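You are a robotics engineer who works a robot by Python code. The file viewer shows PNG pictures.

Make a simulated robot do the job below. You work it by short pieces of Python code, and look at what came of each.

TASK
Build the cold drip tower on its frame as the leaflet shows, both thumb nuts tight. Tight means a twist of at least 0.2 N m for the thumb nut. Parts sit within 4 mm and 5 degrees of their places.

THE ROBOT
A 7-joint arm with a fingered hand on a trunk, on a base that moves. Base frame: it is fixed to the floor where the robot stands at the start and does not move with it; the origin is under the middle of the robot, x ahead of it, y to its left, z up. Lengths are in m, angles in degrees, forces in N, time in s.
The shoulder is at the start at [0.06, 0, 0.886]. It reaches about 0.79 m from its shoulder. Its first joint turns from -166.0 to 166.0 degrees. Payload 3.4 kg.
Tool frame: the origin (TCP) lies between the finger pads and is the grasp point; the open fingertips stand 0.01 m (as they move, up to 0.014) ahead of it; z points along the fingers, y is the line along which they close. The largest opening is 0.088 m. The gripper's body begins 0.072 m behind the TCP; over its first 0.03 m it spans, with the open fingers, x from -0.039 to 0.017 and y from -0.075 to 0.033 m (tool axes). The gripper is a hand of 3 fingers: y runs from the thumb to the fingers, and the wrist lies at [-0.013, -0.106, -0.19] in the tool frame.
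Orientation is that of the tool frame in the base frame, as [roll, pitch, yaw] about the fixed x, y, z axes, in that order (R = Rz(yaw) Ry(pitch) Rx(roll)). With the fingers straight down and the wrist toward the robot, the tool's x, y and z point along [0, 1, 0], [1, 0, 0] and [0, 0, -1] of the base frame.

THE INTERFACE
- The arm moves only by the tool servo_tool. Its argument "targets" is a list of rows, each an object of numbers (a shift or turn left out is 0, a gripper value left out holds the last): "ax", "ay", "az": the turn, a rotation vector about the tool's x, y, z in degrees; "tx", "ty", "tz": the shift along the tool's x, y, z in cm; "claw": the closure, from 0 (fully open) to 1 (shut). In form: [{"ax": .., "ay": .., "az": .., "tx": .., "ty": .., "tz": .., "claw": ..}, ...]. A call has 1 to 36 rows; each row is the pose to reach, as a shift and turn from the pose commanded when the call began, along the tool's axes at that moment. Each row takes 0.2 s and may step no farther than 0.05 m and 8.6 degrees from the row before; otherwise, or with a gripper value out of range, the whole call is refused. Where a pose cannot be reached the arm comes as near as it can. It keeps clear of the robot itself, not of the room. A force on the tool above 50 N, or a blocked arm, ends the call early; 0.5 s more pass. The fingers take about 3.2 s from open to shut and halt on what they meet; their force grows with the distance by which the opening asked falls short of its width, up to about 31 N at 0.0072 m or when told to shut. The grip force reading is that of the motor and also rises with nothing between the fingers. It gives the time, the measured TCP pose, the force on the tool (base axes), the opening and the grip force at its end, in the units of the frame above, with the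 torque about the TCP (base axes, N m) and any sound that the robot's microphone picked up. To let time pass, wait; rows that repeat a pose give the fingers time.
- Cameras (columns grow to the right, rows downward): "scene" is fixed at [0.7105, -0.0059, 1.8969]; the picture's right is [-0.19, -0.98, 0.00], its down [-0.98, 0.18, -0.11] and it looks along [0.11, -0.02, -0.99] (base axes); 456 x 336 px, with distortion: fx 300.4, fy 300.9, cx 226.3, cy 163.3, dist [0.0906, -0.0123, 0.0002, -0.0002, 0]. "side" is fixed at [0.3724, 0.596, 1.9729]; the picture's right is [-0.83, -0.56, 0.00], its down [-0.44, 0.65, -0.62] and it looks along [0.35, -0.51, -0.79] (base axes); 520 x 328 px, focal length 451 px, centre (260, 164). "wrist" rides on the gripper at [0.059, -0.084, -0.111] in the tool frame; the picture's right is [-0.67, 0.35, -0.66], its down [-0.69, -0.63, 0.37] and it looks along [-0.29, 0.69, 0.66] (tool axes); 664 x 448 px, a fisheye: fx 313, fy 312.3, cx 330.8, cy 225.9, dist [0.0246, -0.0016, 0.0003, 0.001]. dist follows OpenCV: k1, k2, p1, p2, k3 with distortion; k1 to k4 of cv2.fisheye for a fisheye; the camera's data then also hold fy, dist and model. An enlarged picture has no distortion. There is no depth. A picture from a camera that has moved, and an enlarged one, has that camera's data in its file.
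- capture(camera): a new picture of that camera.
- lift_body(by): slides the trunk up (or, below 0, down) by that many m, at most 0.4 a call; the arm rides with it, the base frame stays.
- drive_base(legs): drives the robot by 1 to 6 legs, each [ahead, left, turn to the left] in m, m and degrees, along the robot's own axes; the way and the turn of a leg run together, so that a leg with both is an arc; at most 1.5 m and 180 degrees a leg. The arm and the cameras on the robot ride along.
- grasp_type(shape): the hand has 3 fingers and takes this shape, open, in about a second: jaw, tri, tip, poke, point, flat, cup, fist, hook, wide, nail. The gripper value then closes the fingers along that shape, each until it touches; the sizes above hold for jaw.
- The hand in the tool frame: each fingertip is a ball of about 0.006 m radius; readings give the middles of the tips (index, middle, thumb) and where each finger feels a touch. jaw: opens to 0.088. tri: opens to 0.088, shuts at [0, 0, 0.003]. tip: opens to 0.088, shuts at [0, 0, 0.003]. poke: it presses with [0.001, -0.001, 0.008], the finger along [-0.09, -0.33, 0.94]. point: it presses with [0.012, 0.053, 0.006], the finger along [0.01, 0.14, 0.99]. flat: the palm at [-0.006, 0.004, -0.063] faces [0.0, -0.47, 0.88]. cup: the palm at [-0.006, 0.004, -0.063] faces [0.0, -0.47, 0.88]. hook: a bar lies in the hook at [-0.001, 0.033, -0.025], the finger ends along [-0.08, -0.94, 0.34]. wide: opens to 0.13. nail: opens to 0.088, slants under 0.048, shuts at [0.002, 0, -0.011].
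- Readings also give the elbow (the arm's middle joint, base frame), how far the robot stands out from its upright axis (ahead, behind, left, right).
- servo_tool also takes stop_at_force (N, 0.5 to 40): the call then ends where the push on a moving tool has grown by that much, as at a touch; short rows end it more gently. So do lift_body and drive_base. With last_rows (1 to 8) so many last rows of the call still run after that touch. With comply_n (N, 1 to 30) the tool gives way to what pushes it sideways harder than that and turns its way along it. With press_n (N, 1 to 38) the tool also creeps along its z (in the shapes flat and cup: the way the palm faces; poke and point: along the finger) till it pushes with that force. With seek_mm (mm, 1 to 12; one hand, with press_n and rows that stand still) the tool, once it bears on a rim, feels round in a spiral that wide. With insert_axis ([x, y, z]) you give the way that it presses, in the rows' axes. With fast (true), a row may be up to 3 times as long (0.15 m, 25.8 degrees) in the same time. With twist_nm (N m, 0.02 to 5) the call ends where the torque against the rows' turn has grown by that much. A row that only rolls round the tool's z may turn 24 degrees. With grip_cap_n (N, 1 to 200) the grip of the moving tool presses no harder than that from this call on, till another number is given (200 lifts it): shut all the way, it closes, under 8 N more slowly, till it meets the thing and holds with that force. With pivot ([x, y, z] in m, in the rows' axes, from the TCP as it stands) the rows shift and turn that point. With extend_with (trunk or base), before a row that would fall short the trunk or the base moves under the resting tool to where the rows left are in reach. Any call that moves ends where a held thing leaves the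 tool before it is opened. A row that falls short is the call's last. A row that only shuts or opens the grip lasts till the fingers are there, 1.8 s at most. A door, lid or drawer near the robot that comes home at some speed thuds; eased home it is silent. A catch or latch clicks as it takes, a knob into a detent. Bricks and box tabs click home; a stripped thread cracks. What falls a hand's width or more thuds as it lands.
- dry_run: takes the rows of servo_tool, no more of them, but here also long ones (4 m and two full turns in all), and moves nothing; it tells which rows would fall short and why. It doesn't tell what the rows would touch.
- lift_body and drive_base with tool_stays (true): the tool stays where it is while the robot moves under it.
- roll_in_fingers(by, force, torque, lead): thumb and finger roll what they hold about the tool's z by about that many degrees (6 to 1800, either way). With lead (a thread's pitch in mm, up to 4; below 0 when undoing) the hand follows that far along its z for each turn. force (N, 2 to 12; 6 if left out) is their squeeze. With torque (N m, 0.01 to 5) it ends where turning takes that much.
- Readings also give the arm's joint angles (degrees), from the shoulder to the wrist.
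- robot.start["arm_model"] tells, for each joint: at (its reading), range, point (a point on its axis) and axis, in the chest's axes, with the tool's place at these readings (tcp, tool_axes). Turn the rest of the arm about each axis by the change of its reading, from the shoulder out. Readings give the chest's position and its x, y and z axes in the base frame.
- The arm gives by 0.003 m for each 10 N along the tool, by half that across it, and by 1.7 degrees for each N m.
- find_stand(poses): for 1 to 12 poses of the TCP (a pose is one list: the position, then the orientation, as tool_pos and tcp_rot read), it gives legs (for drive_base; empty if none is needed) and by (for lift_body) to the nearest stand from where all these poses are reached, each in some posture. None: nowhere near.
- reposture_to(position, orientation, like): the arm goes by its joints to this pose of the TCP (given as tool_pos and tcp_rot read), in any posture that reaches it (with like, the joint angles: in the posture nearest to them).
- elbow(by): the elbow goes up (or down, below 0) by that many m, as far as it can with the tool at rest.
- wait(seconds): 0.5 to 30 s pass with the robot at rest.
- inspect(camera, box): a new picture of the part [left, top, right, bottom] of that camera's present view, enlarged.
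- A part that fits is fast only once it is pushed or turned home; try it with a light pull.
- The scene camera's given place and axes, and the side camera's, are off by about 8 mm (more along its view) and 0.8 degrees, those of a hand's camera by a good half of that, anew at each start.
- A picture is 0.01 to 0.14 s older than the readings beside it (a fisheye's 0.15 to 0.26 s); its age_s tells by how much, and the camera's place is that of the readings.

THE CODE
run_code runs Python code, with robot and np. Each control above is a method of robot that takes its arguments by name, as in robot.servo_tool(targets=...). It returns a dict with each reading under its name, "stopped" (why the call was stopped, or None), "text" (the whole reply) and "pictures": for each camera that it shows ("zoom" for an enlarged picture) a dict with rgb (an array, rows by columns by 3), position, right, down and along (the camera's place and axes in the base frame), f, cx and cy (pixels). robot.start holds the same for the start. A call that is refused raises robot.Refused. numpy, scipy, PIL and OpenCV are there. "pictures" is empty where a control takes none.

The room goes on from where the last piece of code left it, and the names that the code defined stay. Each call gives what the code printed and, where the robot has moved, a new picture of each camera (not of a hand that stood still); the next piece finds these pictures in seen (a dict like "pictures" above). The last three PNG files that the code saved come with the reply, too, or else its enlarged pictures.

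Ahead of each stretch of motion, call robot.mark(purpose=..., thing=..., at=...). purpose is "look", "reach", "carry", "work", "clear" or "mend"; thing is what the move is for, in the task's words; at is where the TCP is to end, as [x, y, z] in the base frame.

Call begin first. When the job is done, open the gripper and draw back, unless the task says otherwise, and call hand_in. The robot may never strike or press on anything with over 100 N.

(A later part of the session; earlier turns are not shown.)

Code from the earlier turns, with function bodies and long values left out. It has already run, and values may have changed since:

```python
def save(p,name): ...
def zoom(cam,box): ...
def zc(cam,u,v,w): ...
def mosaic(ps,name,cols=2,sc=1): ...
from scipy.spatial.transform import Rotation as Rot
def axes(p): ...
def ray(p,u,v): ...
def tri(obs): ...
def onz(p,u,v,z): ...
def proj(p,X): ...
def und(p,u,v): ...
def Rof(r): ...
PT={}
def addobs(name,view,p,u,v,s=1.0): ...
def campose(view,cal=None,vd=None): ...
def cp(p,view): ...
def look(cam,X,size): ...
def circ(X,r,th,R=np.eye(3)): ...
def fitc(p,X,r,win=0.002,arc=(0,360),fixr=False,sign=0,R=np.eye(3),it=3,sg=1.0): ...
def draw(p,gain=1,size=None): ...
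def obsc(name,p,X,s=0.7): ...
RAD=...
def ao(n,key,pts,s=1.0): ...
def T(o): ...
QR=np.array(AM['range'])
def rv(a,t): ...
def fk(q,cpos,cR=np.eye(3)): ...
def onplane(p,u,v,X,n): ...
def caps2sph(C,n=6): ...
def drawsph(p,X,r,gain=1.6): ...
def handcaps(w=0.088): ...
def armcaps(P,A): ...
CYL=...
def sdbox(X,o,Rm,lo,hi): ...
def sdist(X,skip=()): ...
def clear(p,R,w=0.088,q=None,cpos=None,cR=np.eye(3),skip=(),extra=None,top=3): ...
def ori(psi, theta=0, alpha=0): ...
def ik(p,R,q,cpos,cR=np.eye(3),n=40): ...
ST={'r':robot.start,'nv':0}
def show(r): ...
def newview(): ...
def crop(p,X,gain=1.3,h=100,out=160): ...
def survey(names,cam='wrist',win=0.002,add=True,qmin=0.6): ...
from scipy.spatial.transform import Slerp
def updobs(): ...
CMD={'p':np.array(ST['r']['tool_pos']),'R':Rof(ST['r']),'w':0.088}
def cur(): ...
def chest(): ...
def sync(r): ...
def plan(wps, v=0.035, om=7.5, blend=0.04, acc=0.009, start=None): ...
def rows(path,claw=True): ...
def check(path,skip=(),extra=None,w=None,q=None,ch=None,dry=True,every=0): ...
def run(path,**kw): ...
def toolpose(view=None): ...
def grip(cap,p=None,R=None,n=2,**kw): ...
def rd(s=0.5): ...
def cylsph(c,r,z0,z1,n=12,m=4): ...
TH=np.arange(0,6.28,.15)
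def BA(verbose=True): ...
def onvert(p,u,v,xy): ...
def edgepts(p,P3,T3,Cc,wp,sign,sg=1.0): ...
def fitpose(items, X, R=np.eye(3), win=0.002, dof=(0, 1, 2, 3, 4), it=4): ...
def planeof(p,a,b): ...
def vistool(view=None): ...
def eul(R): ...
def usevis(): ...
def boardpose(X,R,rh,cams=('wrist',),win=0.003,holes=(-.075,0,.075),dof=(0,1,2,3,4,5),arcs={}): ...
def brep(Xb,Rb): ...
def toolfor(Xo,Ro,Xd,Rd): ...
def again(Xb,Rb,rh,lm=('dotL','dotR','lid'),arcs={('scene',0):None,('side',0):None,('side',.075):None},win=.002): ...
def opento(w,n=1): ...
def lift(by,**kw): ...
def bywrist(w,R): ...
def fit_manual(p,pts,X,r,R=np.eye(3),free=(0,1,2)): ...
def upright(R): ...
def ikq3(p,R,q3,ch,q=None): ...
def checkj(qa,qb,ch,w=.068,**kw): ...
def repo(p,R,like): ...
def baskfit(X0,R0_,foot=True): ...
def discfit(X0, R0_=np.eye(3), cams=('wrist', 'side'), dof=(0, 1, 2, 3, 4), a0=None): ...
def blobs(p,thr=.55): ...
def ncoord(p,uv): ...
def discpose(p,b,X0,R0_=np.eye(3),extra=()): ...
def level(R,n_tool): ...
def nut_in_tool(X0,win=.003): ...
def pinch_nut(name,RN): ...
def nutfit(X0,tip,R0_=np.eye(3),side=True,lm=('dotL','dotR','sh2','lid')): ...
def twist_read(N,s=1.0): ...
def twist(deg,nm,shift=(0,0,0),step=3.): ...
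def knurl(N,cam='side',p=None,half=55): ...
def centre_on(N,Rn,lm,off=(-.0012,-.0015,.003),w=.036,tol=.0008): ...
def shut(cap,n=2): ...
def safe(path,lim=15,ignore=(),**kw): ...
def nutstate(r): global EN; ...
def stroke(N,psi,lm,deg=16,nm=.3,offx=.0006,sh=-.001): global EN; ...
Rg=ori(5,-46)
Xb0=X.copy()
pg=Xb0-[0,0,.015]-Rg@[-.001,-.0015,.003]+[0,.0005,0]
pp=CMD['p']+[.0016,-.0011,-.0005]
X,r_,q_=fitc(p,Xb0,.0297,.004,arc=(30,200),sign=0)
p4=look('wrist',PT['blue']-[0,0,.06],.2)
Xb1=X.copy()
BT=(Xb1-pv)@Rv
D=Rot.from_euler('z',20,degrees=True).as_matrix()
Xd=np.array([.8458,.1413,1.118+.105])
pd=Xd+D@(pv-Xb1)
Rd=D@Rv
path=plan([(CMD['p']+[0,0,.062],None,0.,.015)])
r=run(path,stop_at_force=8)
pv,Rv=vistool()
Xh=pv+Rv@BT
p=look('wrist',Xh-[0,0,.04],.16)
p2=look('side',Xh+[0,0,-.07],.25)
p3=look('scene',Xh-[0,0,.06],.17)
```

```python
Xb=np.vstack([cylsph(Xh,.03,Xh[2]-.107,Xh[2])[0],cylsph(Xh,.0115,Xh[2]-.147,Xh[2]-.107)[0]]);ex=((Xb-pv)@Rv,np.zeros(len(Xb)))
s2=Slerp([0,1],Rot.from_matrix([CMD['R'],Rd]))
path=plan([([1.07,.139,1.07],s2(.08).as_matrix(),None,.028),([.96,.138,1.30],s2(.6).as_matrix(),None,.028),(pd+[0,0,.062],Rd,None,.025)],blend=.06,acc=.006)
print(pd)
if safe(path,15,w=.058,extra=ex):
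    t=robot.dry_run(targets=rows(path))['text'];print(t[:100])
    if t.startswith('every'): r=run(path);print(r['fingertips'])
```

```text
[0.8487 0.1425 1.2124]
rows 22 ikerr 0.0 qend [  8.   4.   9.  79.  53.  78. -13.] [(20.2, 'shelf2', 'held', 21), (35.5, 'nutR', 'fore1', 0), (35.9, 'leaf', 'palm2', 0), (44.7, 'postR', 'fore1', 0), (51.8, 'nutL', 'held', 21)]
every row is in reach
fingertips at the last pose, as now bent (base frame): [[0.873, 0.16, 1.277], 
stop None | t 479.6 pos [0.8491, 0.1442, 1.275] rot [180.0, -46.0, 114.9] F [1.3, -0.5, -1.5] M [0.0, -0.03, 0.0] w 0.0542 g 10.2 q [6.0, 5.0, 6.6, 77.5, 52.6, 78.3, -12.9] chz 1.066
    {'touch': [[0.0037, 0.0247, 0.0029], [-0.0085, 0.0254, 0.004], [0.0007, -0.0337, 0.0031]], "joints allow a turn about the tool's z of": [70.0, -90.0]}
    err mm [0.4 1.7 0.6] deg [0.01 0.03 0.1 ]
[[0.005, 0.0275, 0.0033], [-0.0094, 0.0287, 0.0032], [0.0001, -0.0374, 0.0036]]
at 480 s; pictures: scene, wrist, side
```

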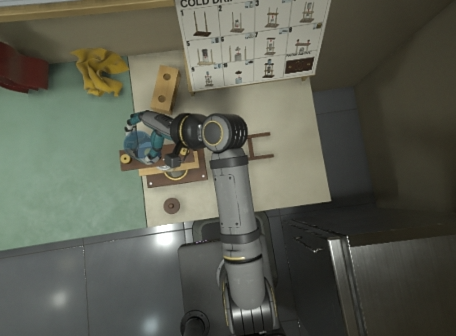

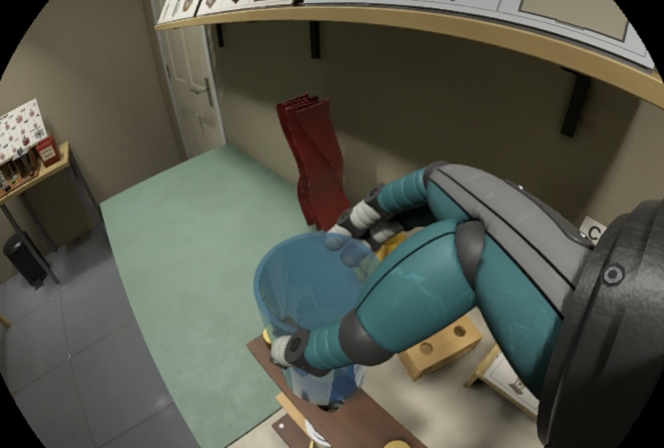

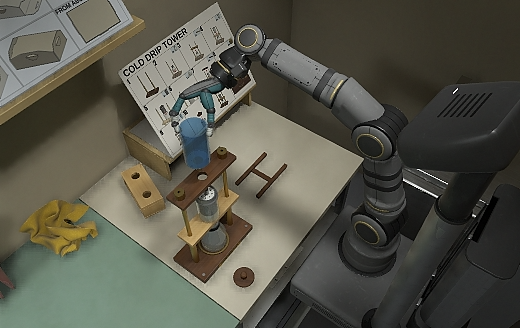

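```python
newview();pv,Rv=vistool();Xh=pv+Rv@BT;print(Xh)
ps=look('side',Xh+[0,0,-.085],.27);pc=look('scene',Xh-[0,0,.07],.14);pw=look('wrist',Xh-[0,0,.06],.17)
for p in (ps,pc,pw): p['ov']=[circ(Xh,.0297,TH[::2]),circ(Xh-[0,0,.104],.0297,TH[::2]),circ(PT['sh2'],.0125,TH[::3])]
ps2=look('side',PT['sh2']+[0,0,.04],.14)
mosaic([draw(ps,1.2,800),draw(pc,1.2,800),draw(pw,1.2,700),draw(ps2,1.4,800)],'a.png',2)
```

```text
[0.8477 0.1423 1.2847]
at 480 s; pictures: a.png
```

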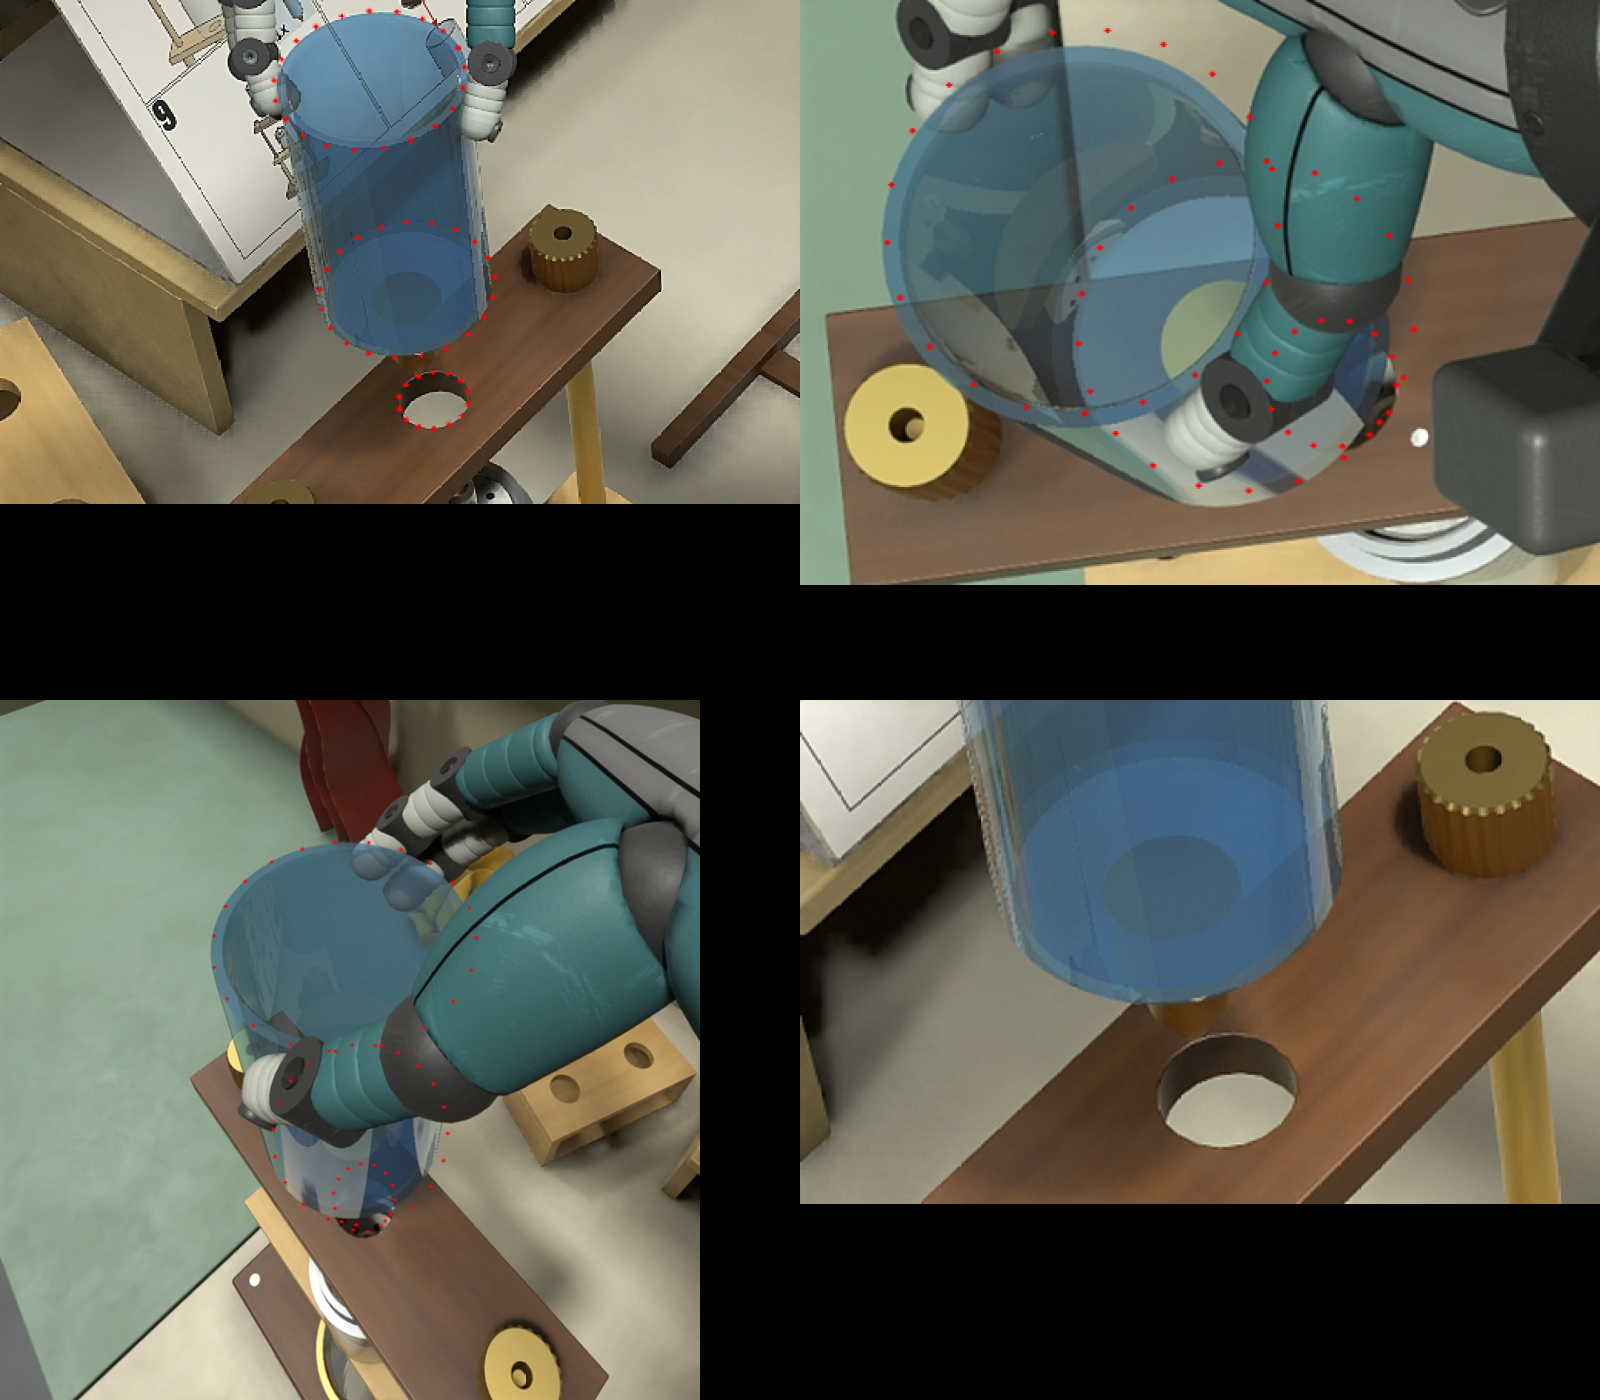

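```python
def tankfit(Xh,show_=True,rimside=[(70,170),(250,340)],rimscene=[(-15,10),(55,180)]):
    a=look('side',Xh,.13);b=look('scene',Xh,.10);c=look('side',Xh-[0,0,.1],.13);d=look('scene',Xh-[0,0,.1],.10)
    T,_,q1=fitpose([(a,0,.0297,rimside,0),(b,0,.0297,rimscene,0)],Xh,win=.002,dof=(0,1,2))
    B,_,q2=fitpose([(c,0,.0297,[(70,200)],0),(d,0,.0297,[(150,215)],0)],T-[0,0,.102],win=.002,dof=(0,1,2))
    print('rim',T,q1,'bottom',B,q2,'tilt',np.degrees((T-B)[:2]/(T-B)[2]).round(2))
    return T,B,[a,b,c,d]
T,B,ims=tankfit(Xh+[-.002,.0005,0])
for k,(i,arc) in enumerate([(2,(0,360)),(3,(0,130))]):
    print(fitc(ims[i],B,.0115,.002,arc=arc))
for i,arc in [(0,[(70,170),(250,340)]),(1,[(-15,10),(55,180)])]:
    print(fitc(dict(ims[i],ov=[]),T,.0297,.001,arc=arc), fitc(dict(ims[i],ov=[]),T,.027,.001,arc=arc))
print(fitc(ps2,PT['sh2'],.0125,.001))
mosaic([draw(p,1.2,800) for p in ims],'a.png',2)
```

```text
rim [0.8454 0.143  1.2855] [0.54, 0.79] bottom [0.8447 0.1456 1.1872] [0.88, 0.88] tilt [ 0.43 -1.52]
(array([0.8448, 0.145 , 1.1872]), np.float64(0.011368704828542103), np.float64(0.47))
(array([0.8435, 0.1449, 1.1872]), np.float64(0.011397252737581336), np.float64(1.0))
(array([0.8457, 0.143 , 1.2855]), np.float64(0.029628247716473065), np.float64(0.65)) (array([0.8453, 0.1434, 1.2855]), np.float64(0.027508753969306472), np.float64(0.75))
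(array([0.8453, 0.1433, 1.2855]), np.float64(0.029459317270071242), np.float64(0.95)) (array([0.8453, 0.1433, 1.2855]), np.float64(0.026876717764882676), np.float64(0.85))
(array([0.8454, 0.141 , 1.1176]), np.float64(0.012472780546206633), np.float64(0.91))
at 480 s; pictures: a.png
```

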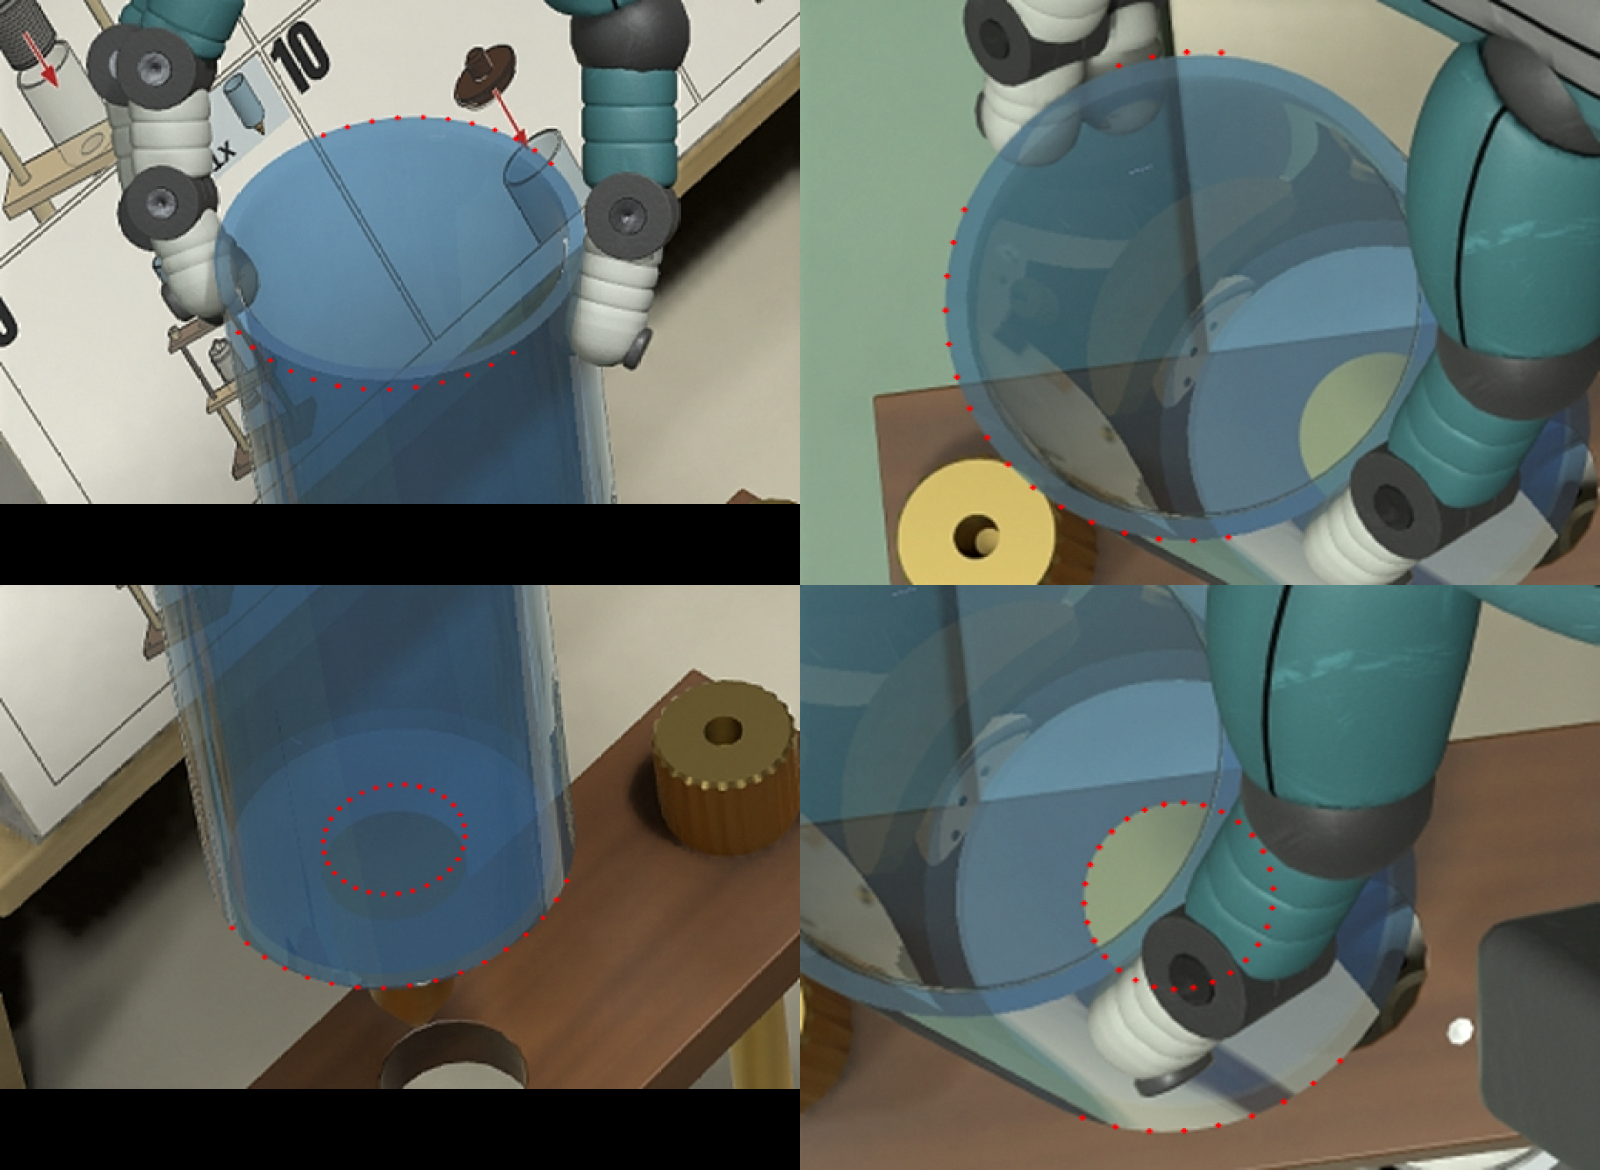

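```python
c,d=ims[2],ims[3]
S,_,q=fitpose([(c,0,.0115,(0,360),0),(d,0,.0115,(0,130),0)],np.array([.8447,.1461,1.1812]),win=.001,dof=(0,1,2));print(S,q,np.degrees((T-S)[:2]/(T-S)[2]).round(2),np.linalg.norm(T-S))
e=look('scene',PT['sh2'],.08)
H_,_,q=fitpose([(ps2,0,.0125,(0,360),0),(e,0,.0125,(200,260),0)],PT['sh2'],win=.001,dof=(0,1,2));print(H_,q)
ax=(T-S)/np.linalg.norm(T-S)
ps2['ov']=[np.array([S-ax*k for k in np.arange(0,.06,.005)])]
mosaic([draw(p,1.4,800) for p in (c,d,ps2,e)],'a.png',2)
```

```text
[0.8447 0.1461 1.1817] [0.99, 1.0] [ 0.4  -1.71] 0.10388867782782282
[0.8457 0.1408 1.1172] [0.93, 0.4]
at 480 s; pictures: a.png
```

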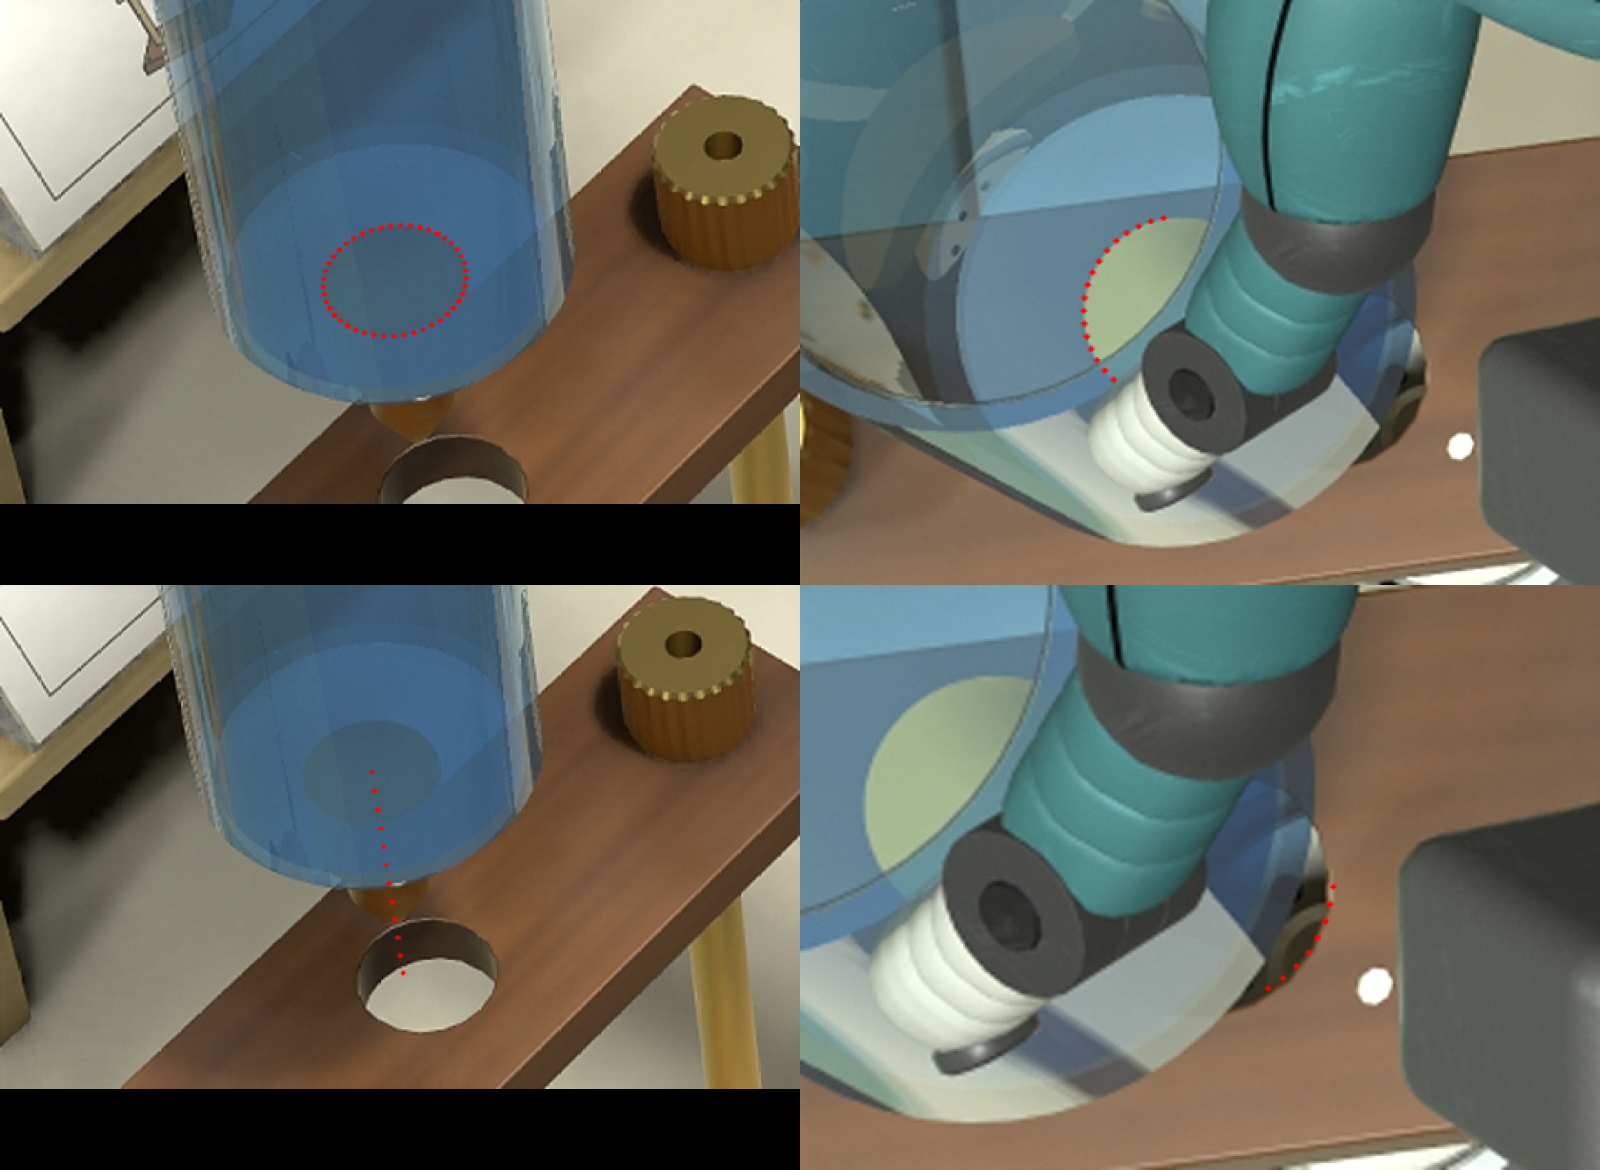

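```python
HOLE=np.array([.8456,.1410,1.1175])
def axR(ax):
    a=np.cross([0,0,1.],ax);return Rot.from_rotvec(a/np.linalg.norm(a)*np.arcsin(np.linalg.norm(a))).as_matrix()
def tankfit2(T,S):
    a=look('side',T,.13);b=look('scene',T,.10);c=look('side',S-[0,0,.01],.14);d=look('scene',S,.10)
    T,_,q1=fitpose([(a,0,.0296,[(70,170),(250,340)],0),(b,0,.0296,[(-15,10),(55,180)],0)],T,win=.0015,dof=(0,1,2))
    S,_,q2=fitpose([(c,0,.0115,(0,360),0),(d,0,.0115,(0,130),0)],S,win=.002,dof=(0,1,2))
    print('rim',T,q1,'root',S,q2,'tilt',np.degrees((T-S)[:2]/(T-S)[2]).round(2),'len',np.linalg.norm(T-S).round(4),'off',((S-HOLE)*1000).round(1))
    mosaic([draw(p,1.3,800) for p in (a,b,c,d)],'a.png',2)
    return T,S
CMD['p'],CMD['R']=cur();p0,R0=cur();Tt=(T-p0)@R0;St=(S-p0)@R0
p1,R1=toolfor(S,axR(ax),HOLE+[0,0,.048],np.eye(3));p2_,R2=toolfor(S,axR(ax),HOLE+[0,0,.027],np.eye(3))
r=run(plan([(p1,R1,None,.01),(p2_,R2,None,.006)],blend=.005),stop_at_force=4.5)
p0,R0=cur();T,S=tankfit2(p0+R0@Tt,p0+R0@St)
```

```text
stop None | t 481.7 pos [0.8489, 0.1407, 1.2373] rot [-179.4, -44.2, 114.4] F [-0.3, -0.4, -1.6] M [-0.01, -0.02, 0.02] w 0.0542 g 10.2 q [6.1, 3.4, 6.5, 85.6, 52.6, 74.4, -18.6] chz 1.066
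    {'touch': [[0.005, 0.0249, 0.0027], [-0.0077, 0.0251, 0.0036], [0.0014, -0.0323, 0.0033]], "joints allow a turn about the tool's z of": [80.0, -90.0]}
    err mm [-0.5 -1.2 -0.6] deg [-0.11  0.04 -0.08]
rim [0.8446 0.1397 1.2482] [0.52, 0.9] root [0.8446 0.1407 1.1433] [0.89, 0.79] tilt [ 0.01 -0.51] len 0.1049 off [-1.  -0.3 25.8]
at 482 s; pictures: scene, wrist, side, a.png
```

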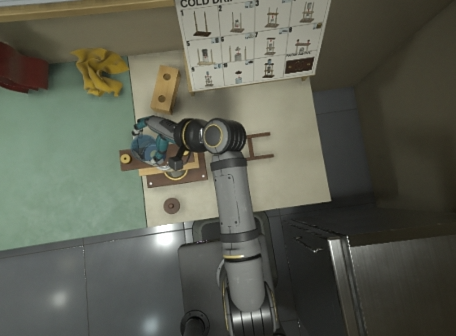

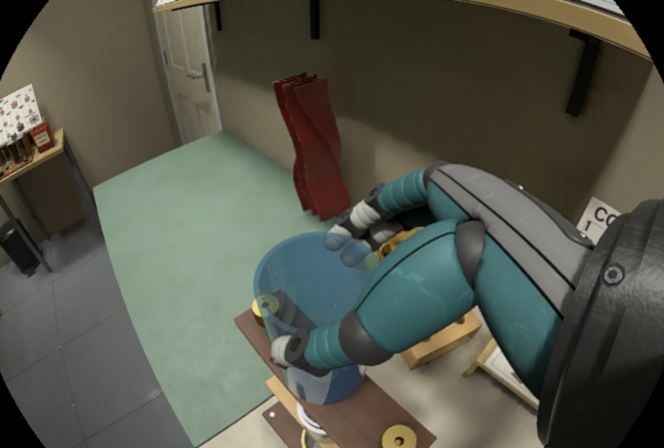

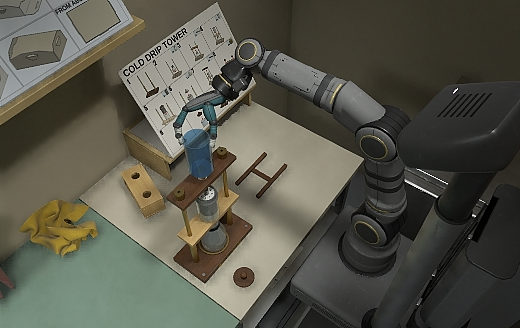

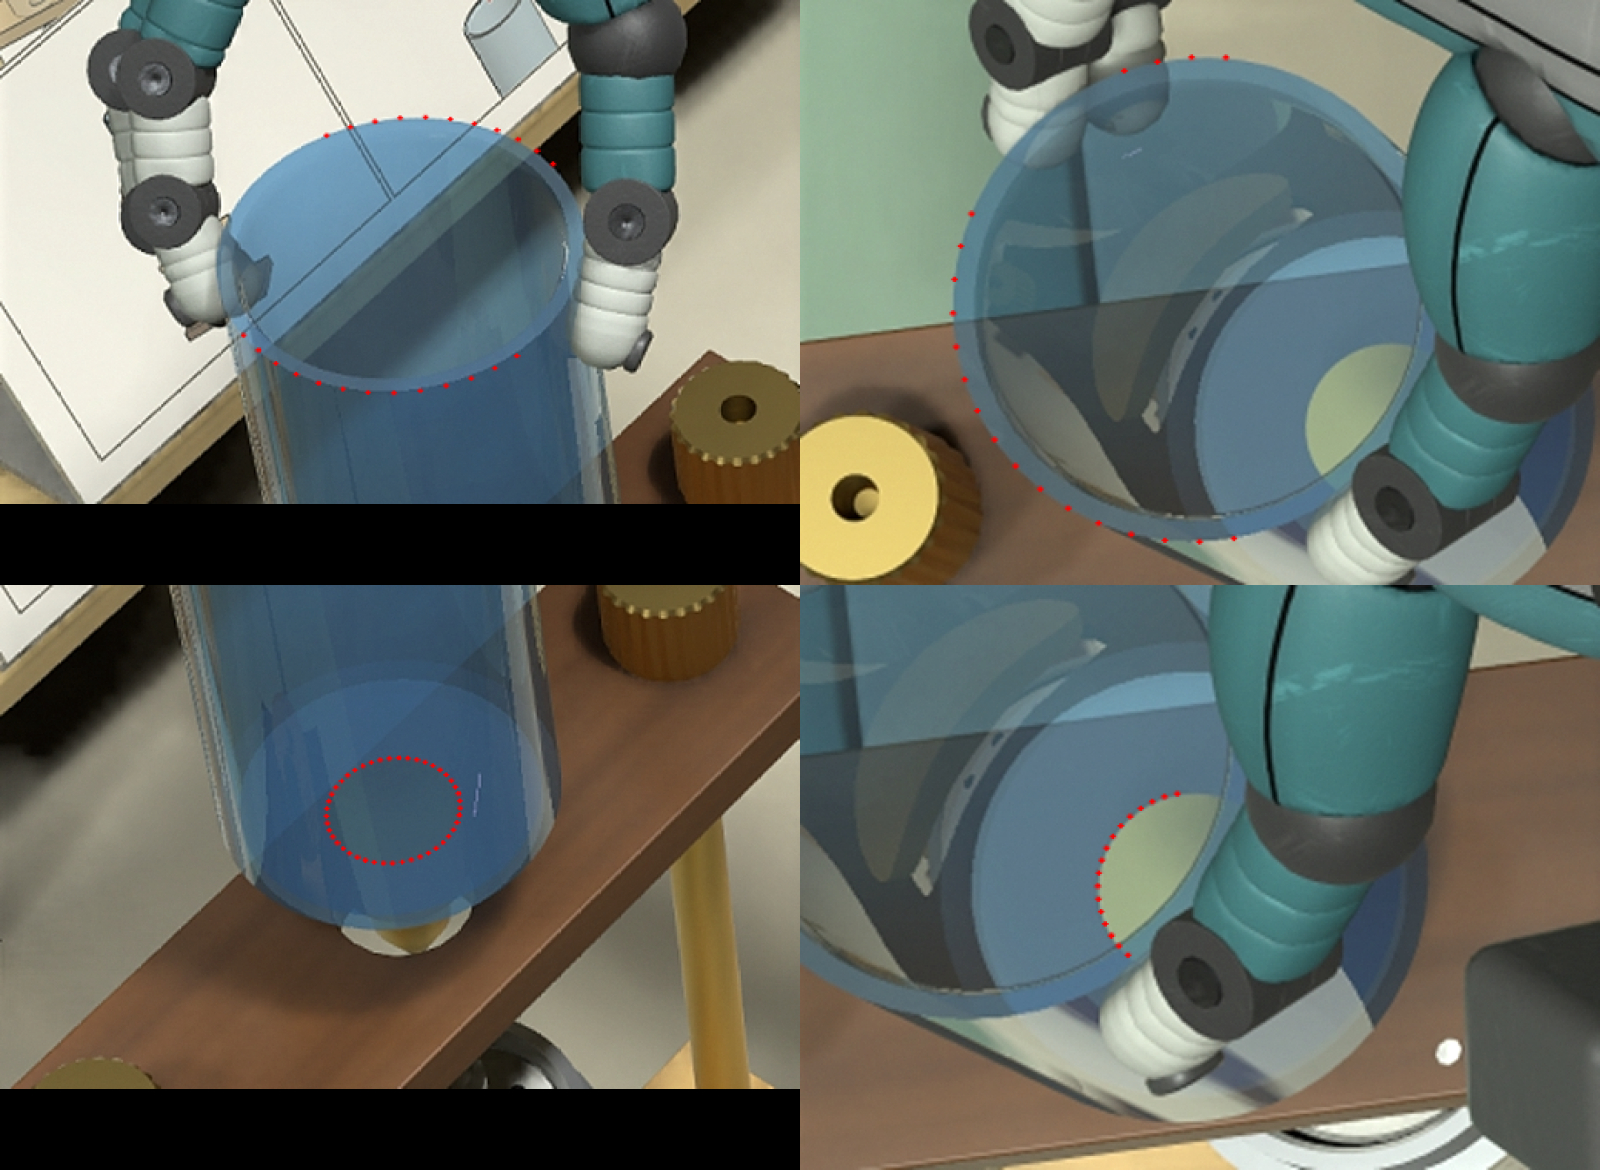

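```python
CMD['p'],CMD['R']=cur();p0,R0=cur();Tt=(T-p0)@R0;St=(S-p0)@R0;ax=(T-S)/np.linalg.norm(T-S);ax=(ax+[0,0,1.])/np.linalg.norm(ax+[0,0,1.])
p1,R1=toolfor(S,axR(ax),HOLE+[-.0002,0,.021],np.eye(3));p2_,R2=toolfor(S,axR(ax),HOLE+[-.0002,0,-.001],np.eye(3))
r=run(plan([(p1,R1,None,.004),(p2_,R2,None,.003)],blend=.002),stop_at_force=4.5)
p0,R0=cur();T,S=tankfit2(p0+R0@Tt,p0+R0@St)
```

```text
stop None | t 484.3 pos [0.8496, 0.1413, 1.2119] rot [-179.2, -44.0, 114.3] F [0.4, 0.0, 1.3] M [0.03, -0.03, -0.01] w 0.0542 g 10.6 q [6.0, 3.1, 6.6, 90.3, 53.2, 71.5, -22.2] chz 1.0661
    {'touch': [[0.0052, 0.0246, 0.0028], [-0.0088, 0.0254, 0.0042], [0.0011, -0.0329, 0.0028]], "joints allow a turn about the tool's z of": [90.0, -100.0]}
    err mm [-0.1 -0.1  1.4] deg [0.01 0.05 0.04]
rim [0.8458 0.1405 1.2232] [0.71, 0.95] root [0.8464 0.1414 1.1155] [0.32, 1.0] tilt [-0.29 -0.46] len 0.1077 off [ 0.8  0.4 -2. ]
at 484 s; pictures: scene, wrist, side, a.png
```

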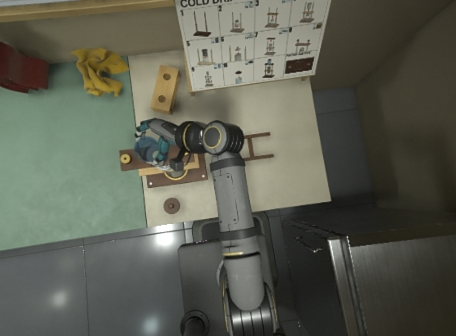

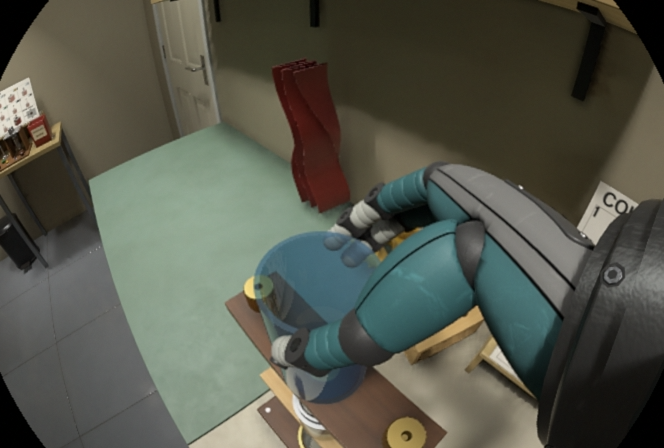

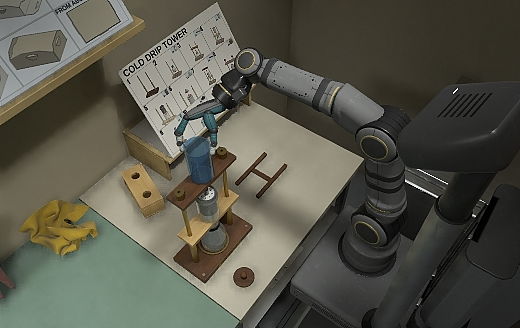

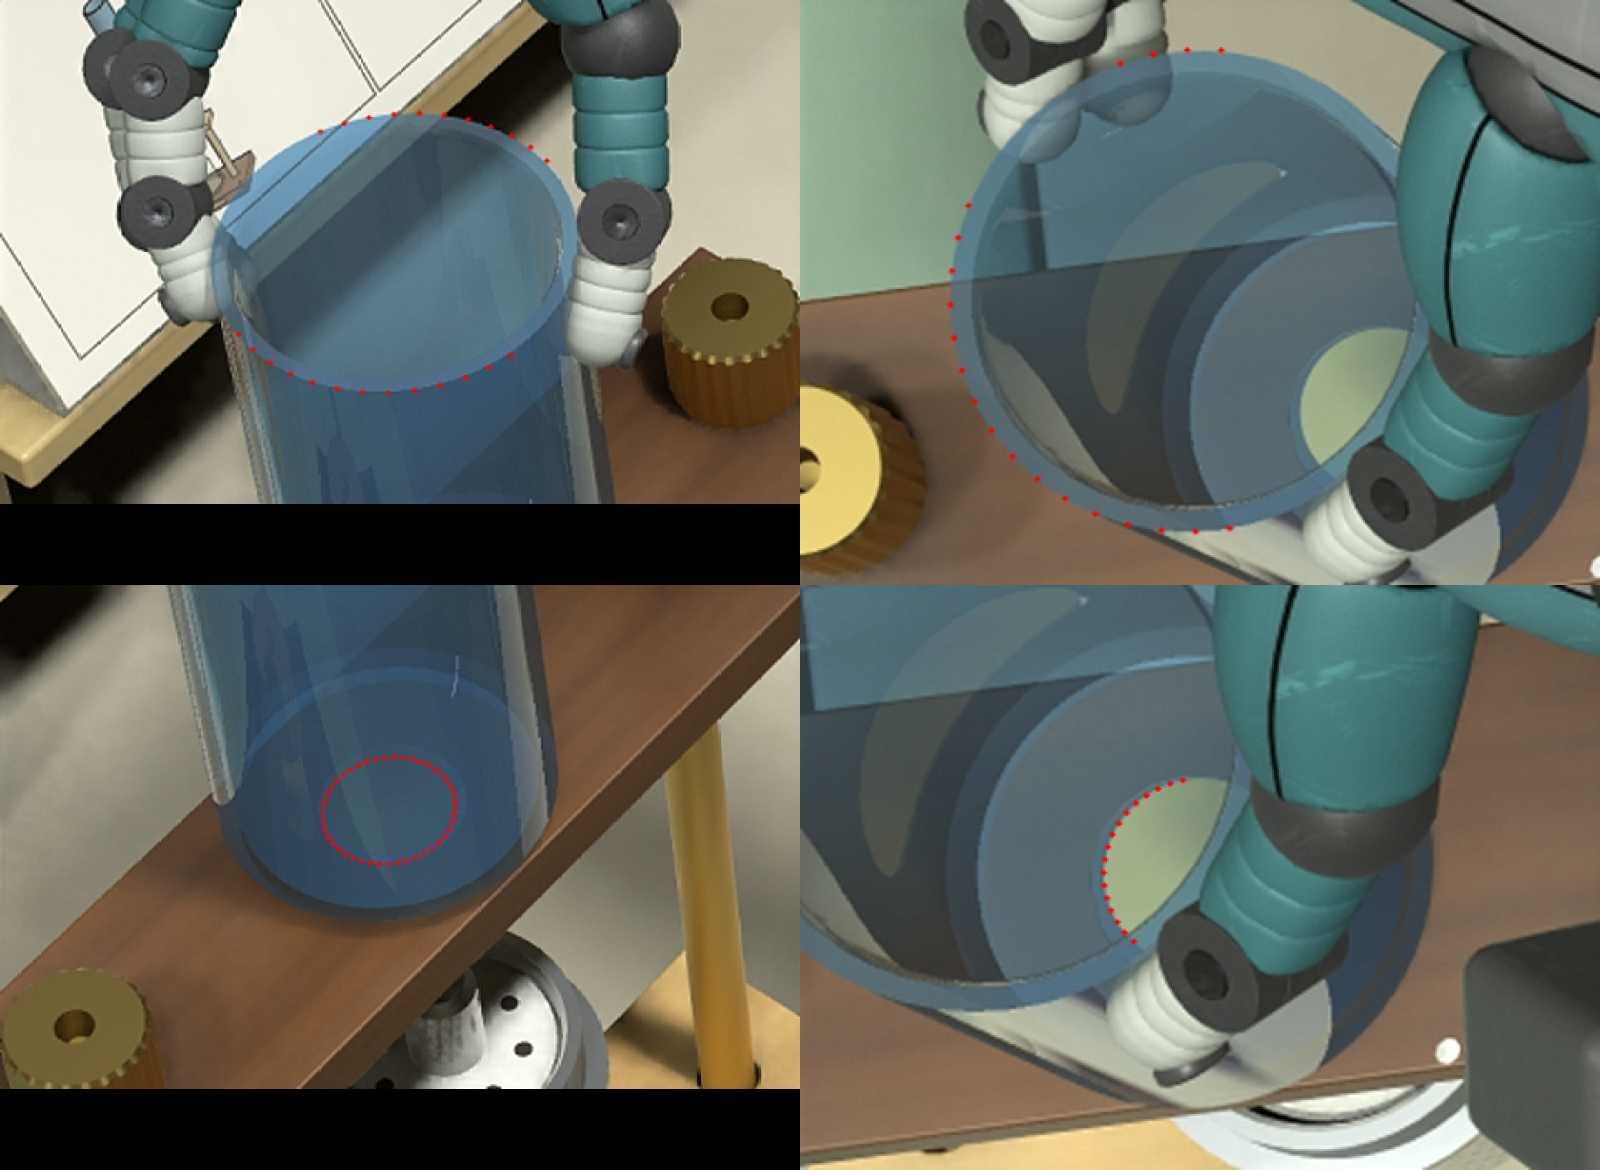

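```python
a=look('side',PT['lid']-[0,0,.01],.13);b=look('scene',PT['lid']-[0,0,.01],.11)
K,_,q=fitpose([(a,0,RAD['lid'],(0,360),0),(b,0,RAD['lid'],(0,360),0)],PT['lid'],win=.001,dof=(0,1,2));print('knob',K,q,RAD['lid'])
Dk,rr,q=fitc(b,K-[0,0,.015],.031,.003,arc=(-30,130));print(Dk,rr,q)
mosaic([draw(a,1.6,900),draw(b,1.6,900)],'a.png',2)
CYL['blue2']=(np.array([.8458,.1408]),.03,1.118,1.2235)
print('shoulder',fk(ST['r']['joint angles'],*chest())[2][1],QR)
for psi in (-20,-40,-55,-70):
    Rl=ori(psi);pl=K-[0,0,.005]
    sl=Slerp([0,1],Rot.from_matrix([CMD['R'],Rl]))
    path=plan([(CMD['p']+[0,-.003,.055],CMD['R'],.075),([.755,.165,1.27],sl(.4).as_matrix(),.06),([.72,.18,1.10],sl(.8).as_matrix(),.05),(pl+[0,0,.1],Rl,.042),(pl,Rl,.04)],start=(CMD['p'],CMD['R'],.075))
    print(psi);q1=check(path,dry=False,skip=('lid',),every=6)
    for ps2_ in (0,20):
        R2=ori(ps2_);s2=Slerp([0,1],Rot.from_matrix([Rl,R2]));Xl=cylsph(K,.032,K[2]-.029,K[2]-.014)[0];exl=((Xl-pl)@Rl,np.zeros(len(Xl)))
        path=plan([(pl+[0,0,.1],Rl,0),([.725,.175,1.1],s2(.3).as_matrix(),0),([.76,.16,1.28],s2(.75).as_matrix(),0),([.8458,.141,1.268],R2,0),([.8458,.141,1.24],R2,0)],start=(pl,Rl,0.))
        check(path,dry=False,skip=('lid',),q=q1,w=.018,extra=exl)
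```

```text
knob [0.7115 0.1803 0.8107] [1.0, 1.0] 0.006
[0.7117 0.181  0.7957] 0.028493446404084296 0.68
shoulder [ 0.4546 -0.018   1.0664] [[-164.  164.]
 [ -84.  118.]
 [-147.  147.]
 [   2.  147.]
 [-164.  164.]
 [-115.  115.]
 [-172.  172.]]
-20
    0 [0.85  0.141 1.216] [  6.   3.   7.  90.  53.  72. -21.]
    6 [0.757 0.165 1.255] [  4. -22.  17.  97.  25.  68.  14.]
    12 [0.718 0.18  1.053] [ 15. -37.  51. 131.   9.  46.  45.]
    18 [0.711 0.18  0.855] [ 53. -44. 109. 138.  14.  19.  69.]
rows 23 ikerr 0.0 qend [ 62. -50. 121. 136.  18.  11.  71.] [(-0.5, 'blue2', 't2', 0), (16.2, 'table', 't1', 22), (48.7, 'shelf2', 'm2', 11), (49.4, 'car3', 'm2', 20), (51.0, 'tube2', 'm2', 13)]
rows 22 ikerr 0.0 qend [ 23.  -3.  50.  79. -13.  69.  26.] [(1.8, 'blue2', 'held', 20), (5.9, 'table', 'held', 0), (52.6, 'shelf2', 'm2', 10), (53.7, 'car3', 'm2', 0), (54.4, 'tube2', 'm2', 7)]
rows 22 ikerr 0.0 qend [ 8. -4. 29. 80.  2. 66. -1.] [(1.8, 'blue2', 'held', 20), (5.9, 'table', 'held', 0), (51.1, 'shelf2', 'm2', 10), (53.7, 'car3', 'm2', 0), (53.7, 'tube2', 'm2', 7)]
-40
    0 [0.85  0.141 1.216] [  6.   3.   7.  90.  53.  72. -22.]
    6 [0.773 0.16  1.266] [  4. -19.  16.  93.  26.  69.  17.]
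    12 [0.72  0.18  1.085] [ 19. -36.  54. 122.   3.  58.  62.]
    18 [0.712 0.18  0.881] [ 53. -44. 106. 130.   9.  39.  88.]
rows 24 ikerr 0.0 qend [ 65. -54. 122. 128.  16.  29.  90.] [(-0.5, 'blue2', 't2', 0), (16.2, 'table', 't1', 23), (55.1, 'shelf2', 'm2', 11), (57.0, 'car3', 'i2', 20), (58.2, 'tube2', 'm2', 14)]
rows 22 ikerr 0.0 qend [ 21.  -3.  48.  79. -14.  69.  26.] [(1.8, 'blue2', 'held', 20), (5.9, 'table', 'held', 0), (54.5, 'shelf2', 'i2', 10), (58.0, 'car3', 'i2', 0), (58.6, 'tube2', 'i2', 7)]
rows 22 ikerr 0.0 qend [ 7. -3. 28. 80.  2. 66. -1.] [(1.8, 'blue2', 'held', 20), (5.9, 'table', 'held', 0), (54.0, 'shelf2', 'i2', 10), (58.0, 'car3', 'i2', 0), (58.4, 'tube2', 'i2', 7)]
-55
    0 [0.85  0.141 1.215] [  6.   3.   7.  90.  53.  72. -22.]
    6 [0.783 0.157 1.268] [  4. -17.  15.  92.  27.  69.  18.]
    12 [0.724 0.178 1.116] [ 20. -33.  53. 115.   1.  66.  70.]
    18 [0.712 0.18  0.912] [ 56. -42. 105. 123.   5.  53.  99.]
    24 [0.711 0.18  0.806] [ 69. -55. 124. 122.  15.  40. 102.]
rows 25 ikerr 0.0 qend [ 69. -55. 124. 122.  15.  40. 102.] [(-0.5, 'blue2', 't2', 0), (16.2, 'table', 't1', 24), (58.3, 'shelf2', 'i2', 12), (61.0, 'car3', 'i2', 21), (62.5, 'tube2', 'i2', 15)]
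rows 22 ikerr 0.0 qend [ 19.  -3.  47.  79. -14.  69.  26.] [(1.8, 'blue2', 'held', 20), (5.9, 'table', 'held', 0), (55.9, 'shelf2', 'held', 11), (60.7, 'tube2', 'i2', 7), (61.8, 'car3', 'i2', 0)]
rows 22 ikerr 0.0 qend [ 6. -3. 28. 80.  2. 66. -1.] [(1.8, 'blue2', 'held', 20), (6.0, 'table', 'held', 0), (55.0, 'shelf2', 'held', 11), (59.7, 'tube2', 'i2', 7), (61.8, 'car3', 'i2', 0)]
-70
    0 [0.85  0.141 1.216] [  6.   3.   7.  90.  53.  72. -22.]
    6 [0.789 0.155 1.269] [  4. -16.  14.  92.  28.  68.  19.]
    12 [0.73  0.176 1.148] [ 19. -31.  49. 109.   0.  71.  74.]
    18 [0.713 0.18  0.948] [ 57. -37. 102. 118.   2.  64. 107.]
    24 [0.711 0.18  0.809] [ 75. -56. 125. 115.  16.  51. 112.]
rows 26 ikerr 0.0 qend [ 75. -56. 126. 115.  17.  51. 112.] [(-0.5, 'blue2', 't2', 0), (16.2, 'table', 't1', 25), (60.5, 'shelf2', 'i1', 12), (67.5, 'car3', 'i2', 22), (67.5, 'tube2', 'i2', 16)]
rows 22 ikerr 0.0 qend [ 18.  -3.  46.  79. -14.  69.  26.] [(1.8, 'blue2', 'held', 20), (6.0, 'table', 'held', 0), (55.3, 'shelf2', 'held', 11), (64.6, 'tube2', 'i2', 7), (68.0, 'car3', 'i2', 0)]
rows 23 ikerr 0.0 qend [ 6. -3. 27. 80.  2. 66. -1.] [(1.8, 'blue2', 'held', 21), (5.9, 'table', 'held', 0), (56.1, 'shelf2', 'held', 11), (63.5, 'tube2', 'i2', 7), (68.0, 'bask2', 'i2', 8)]
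at 484 s; pictures: a.png
```

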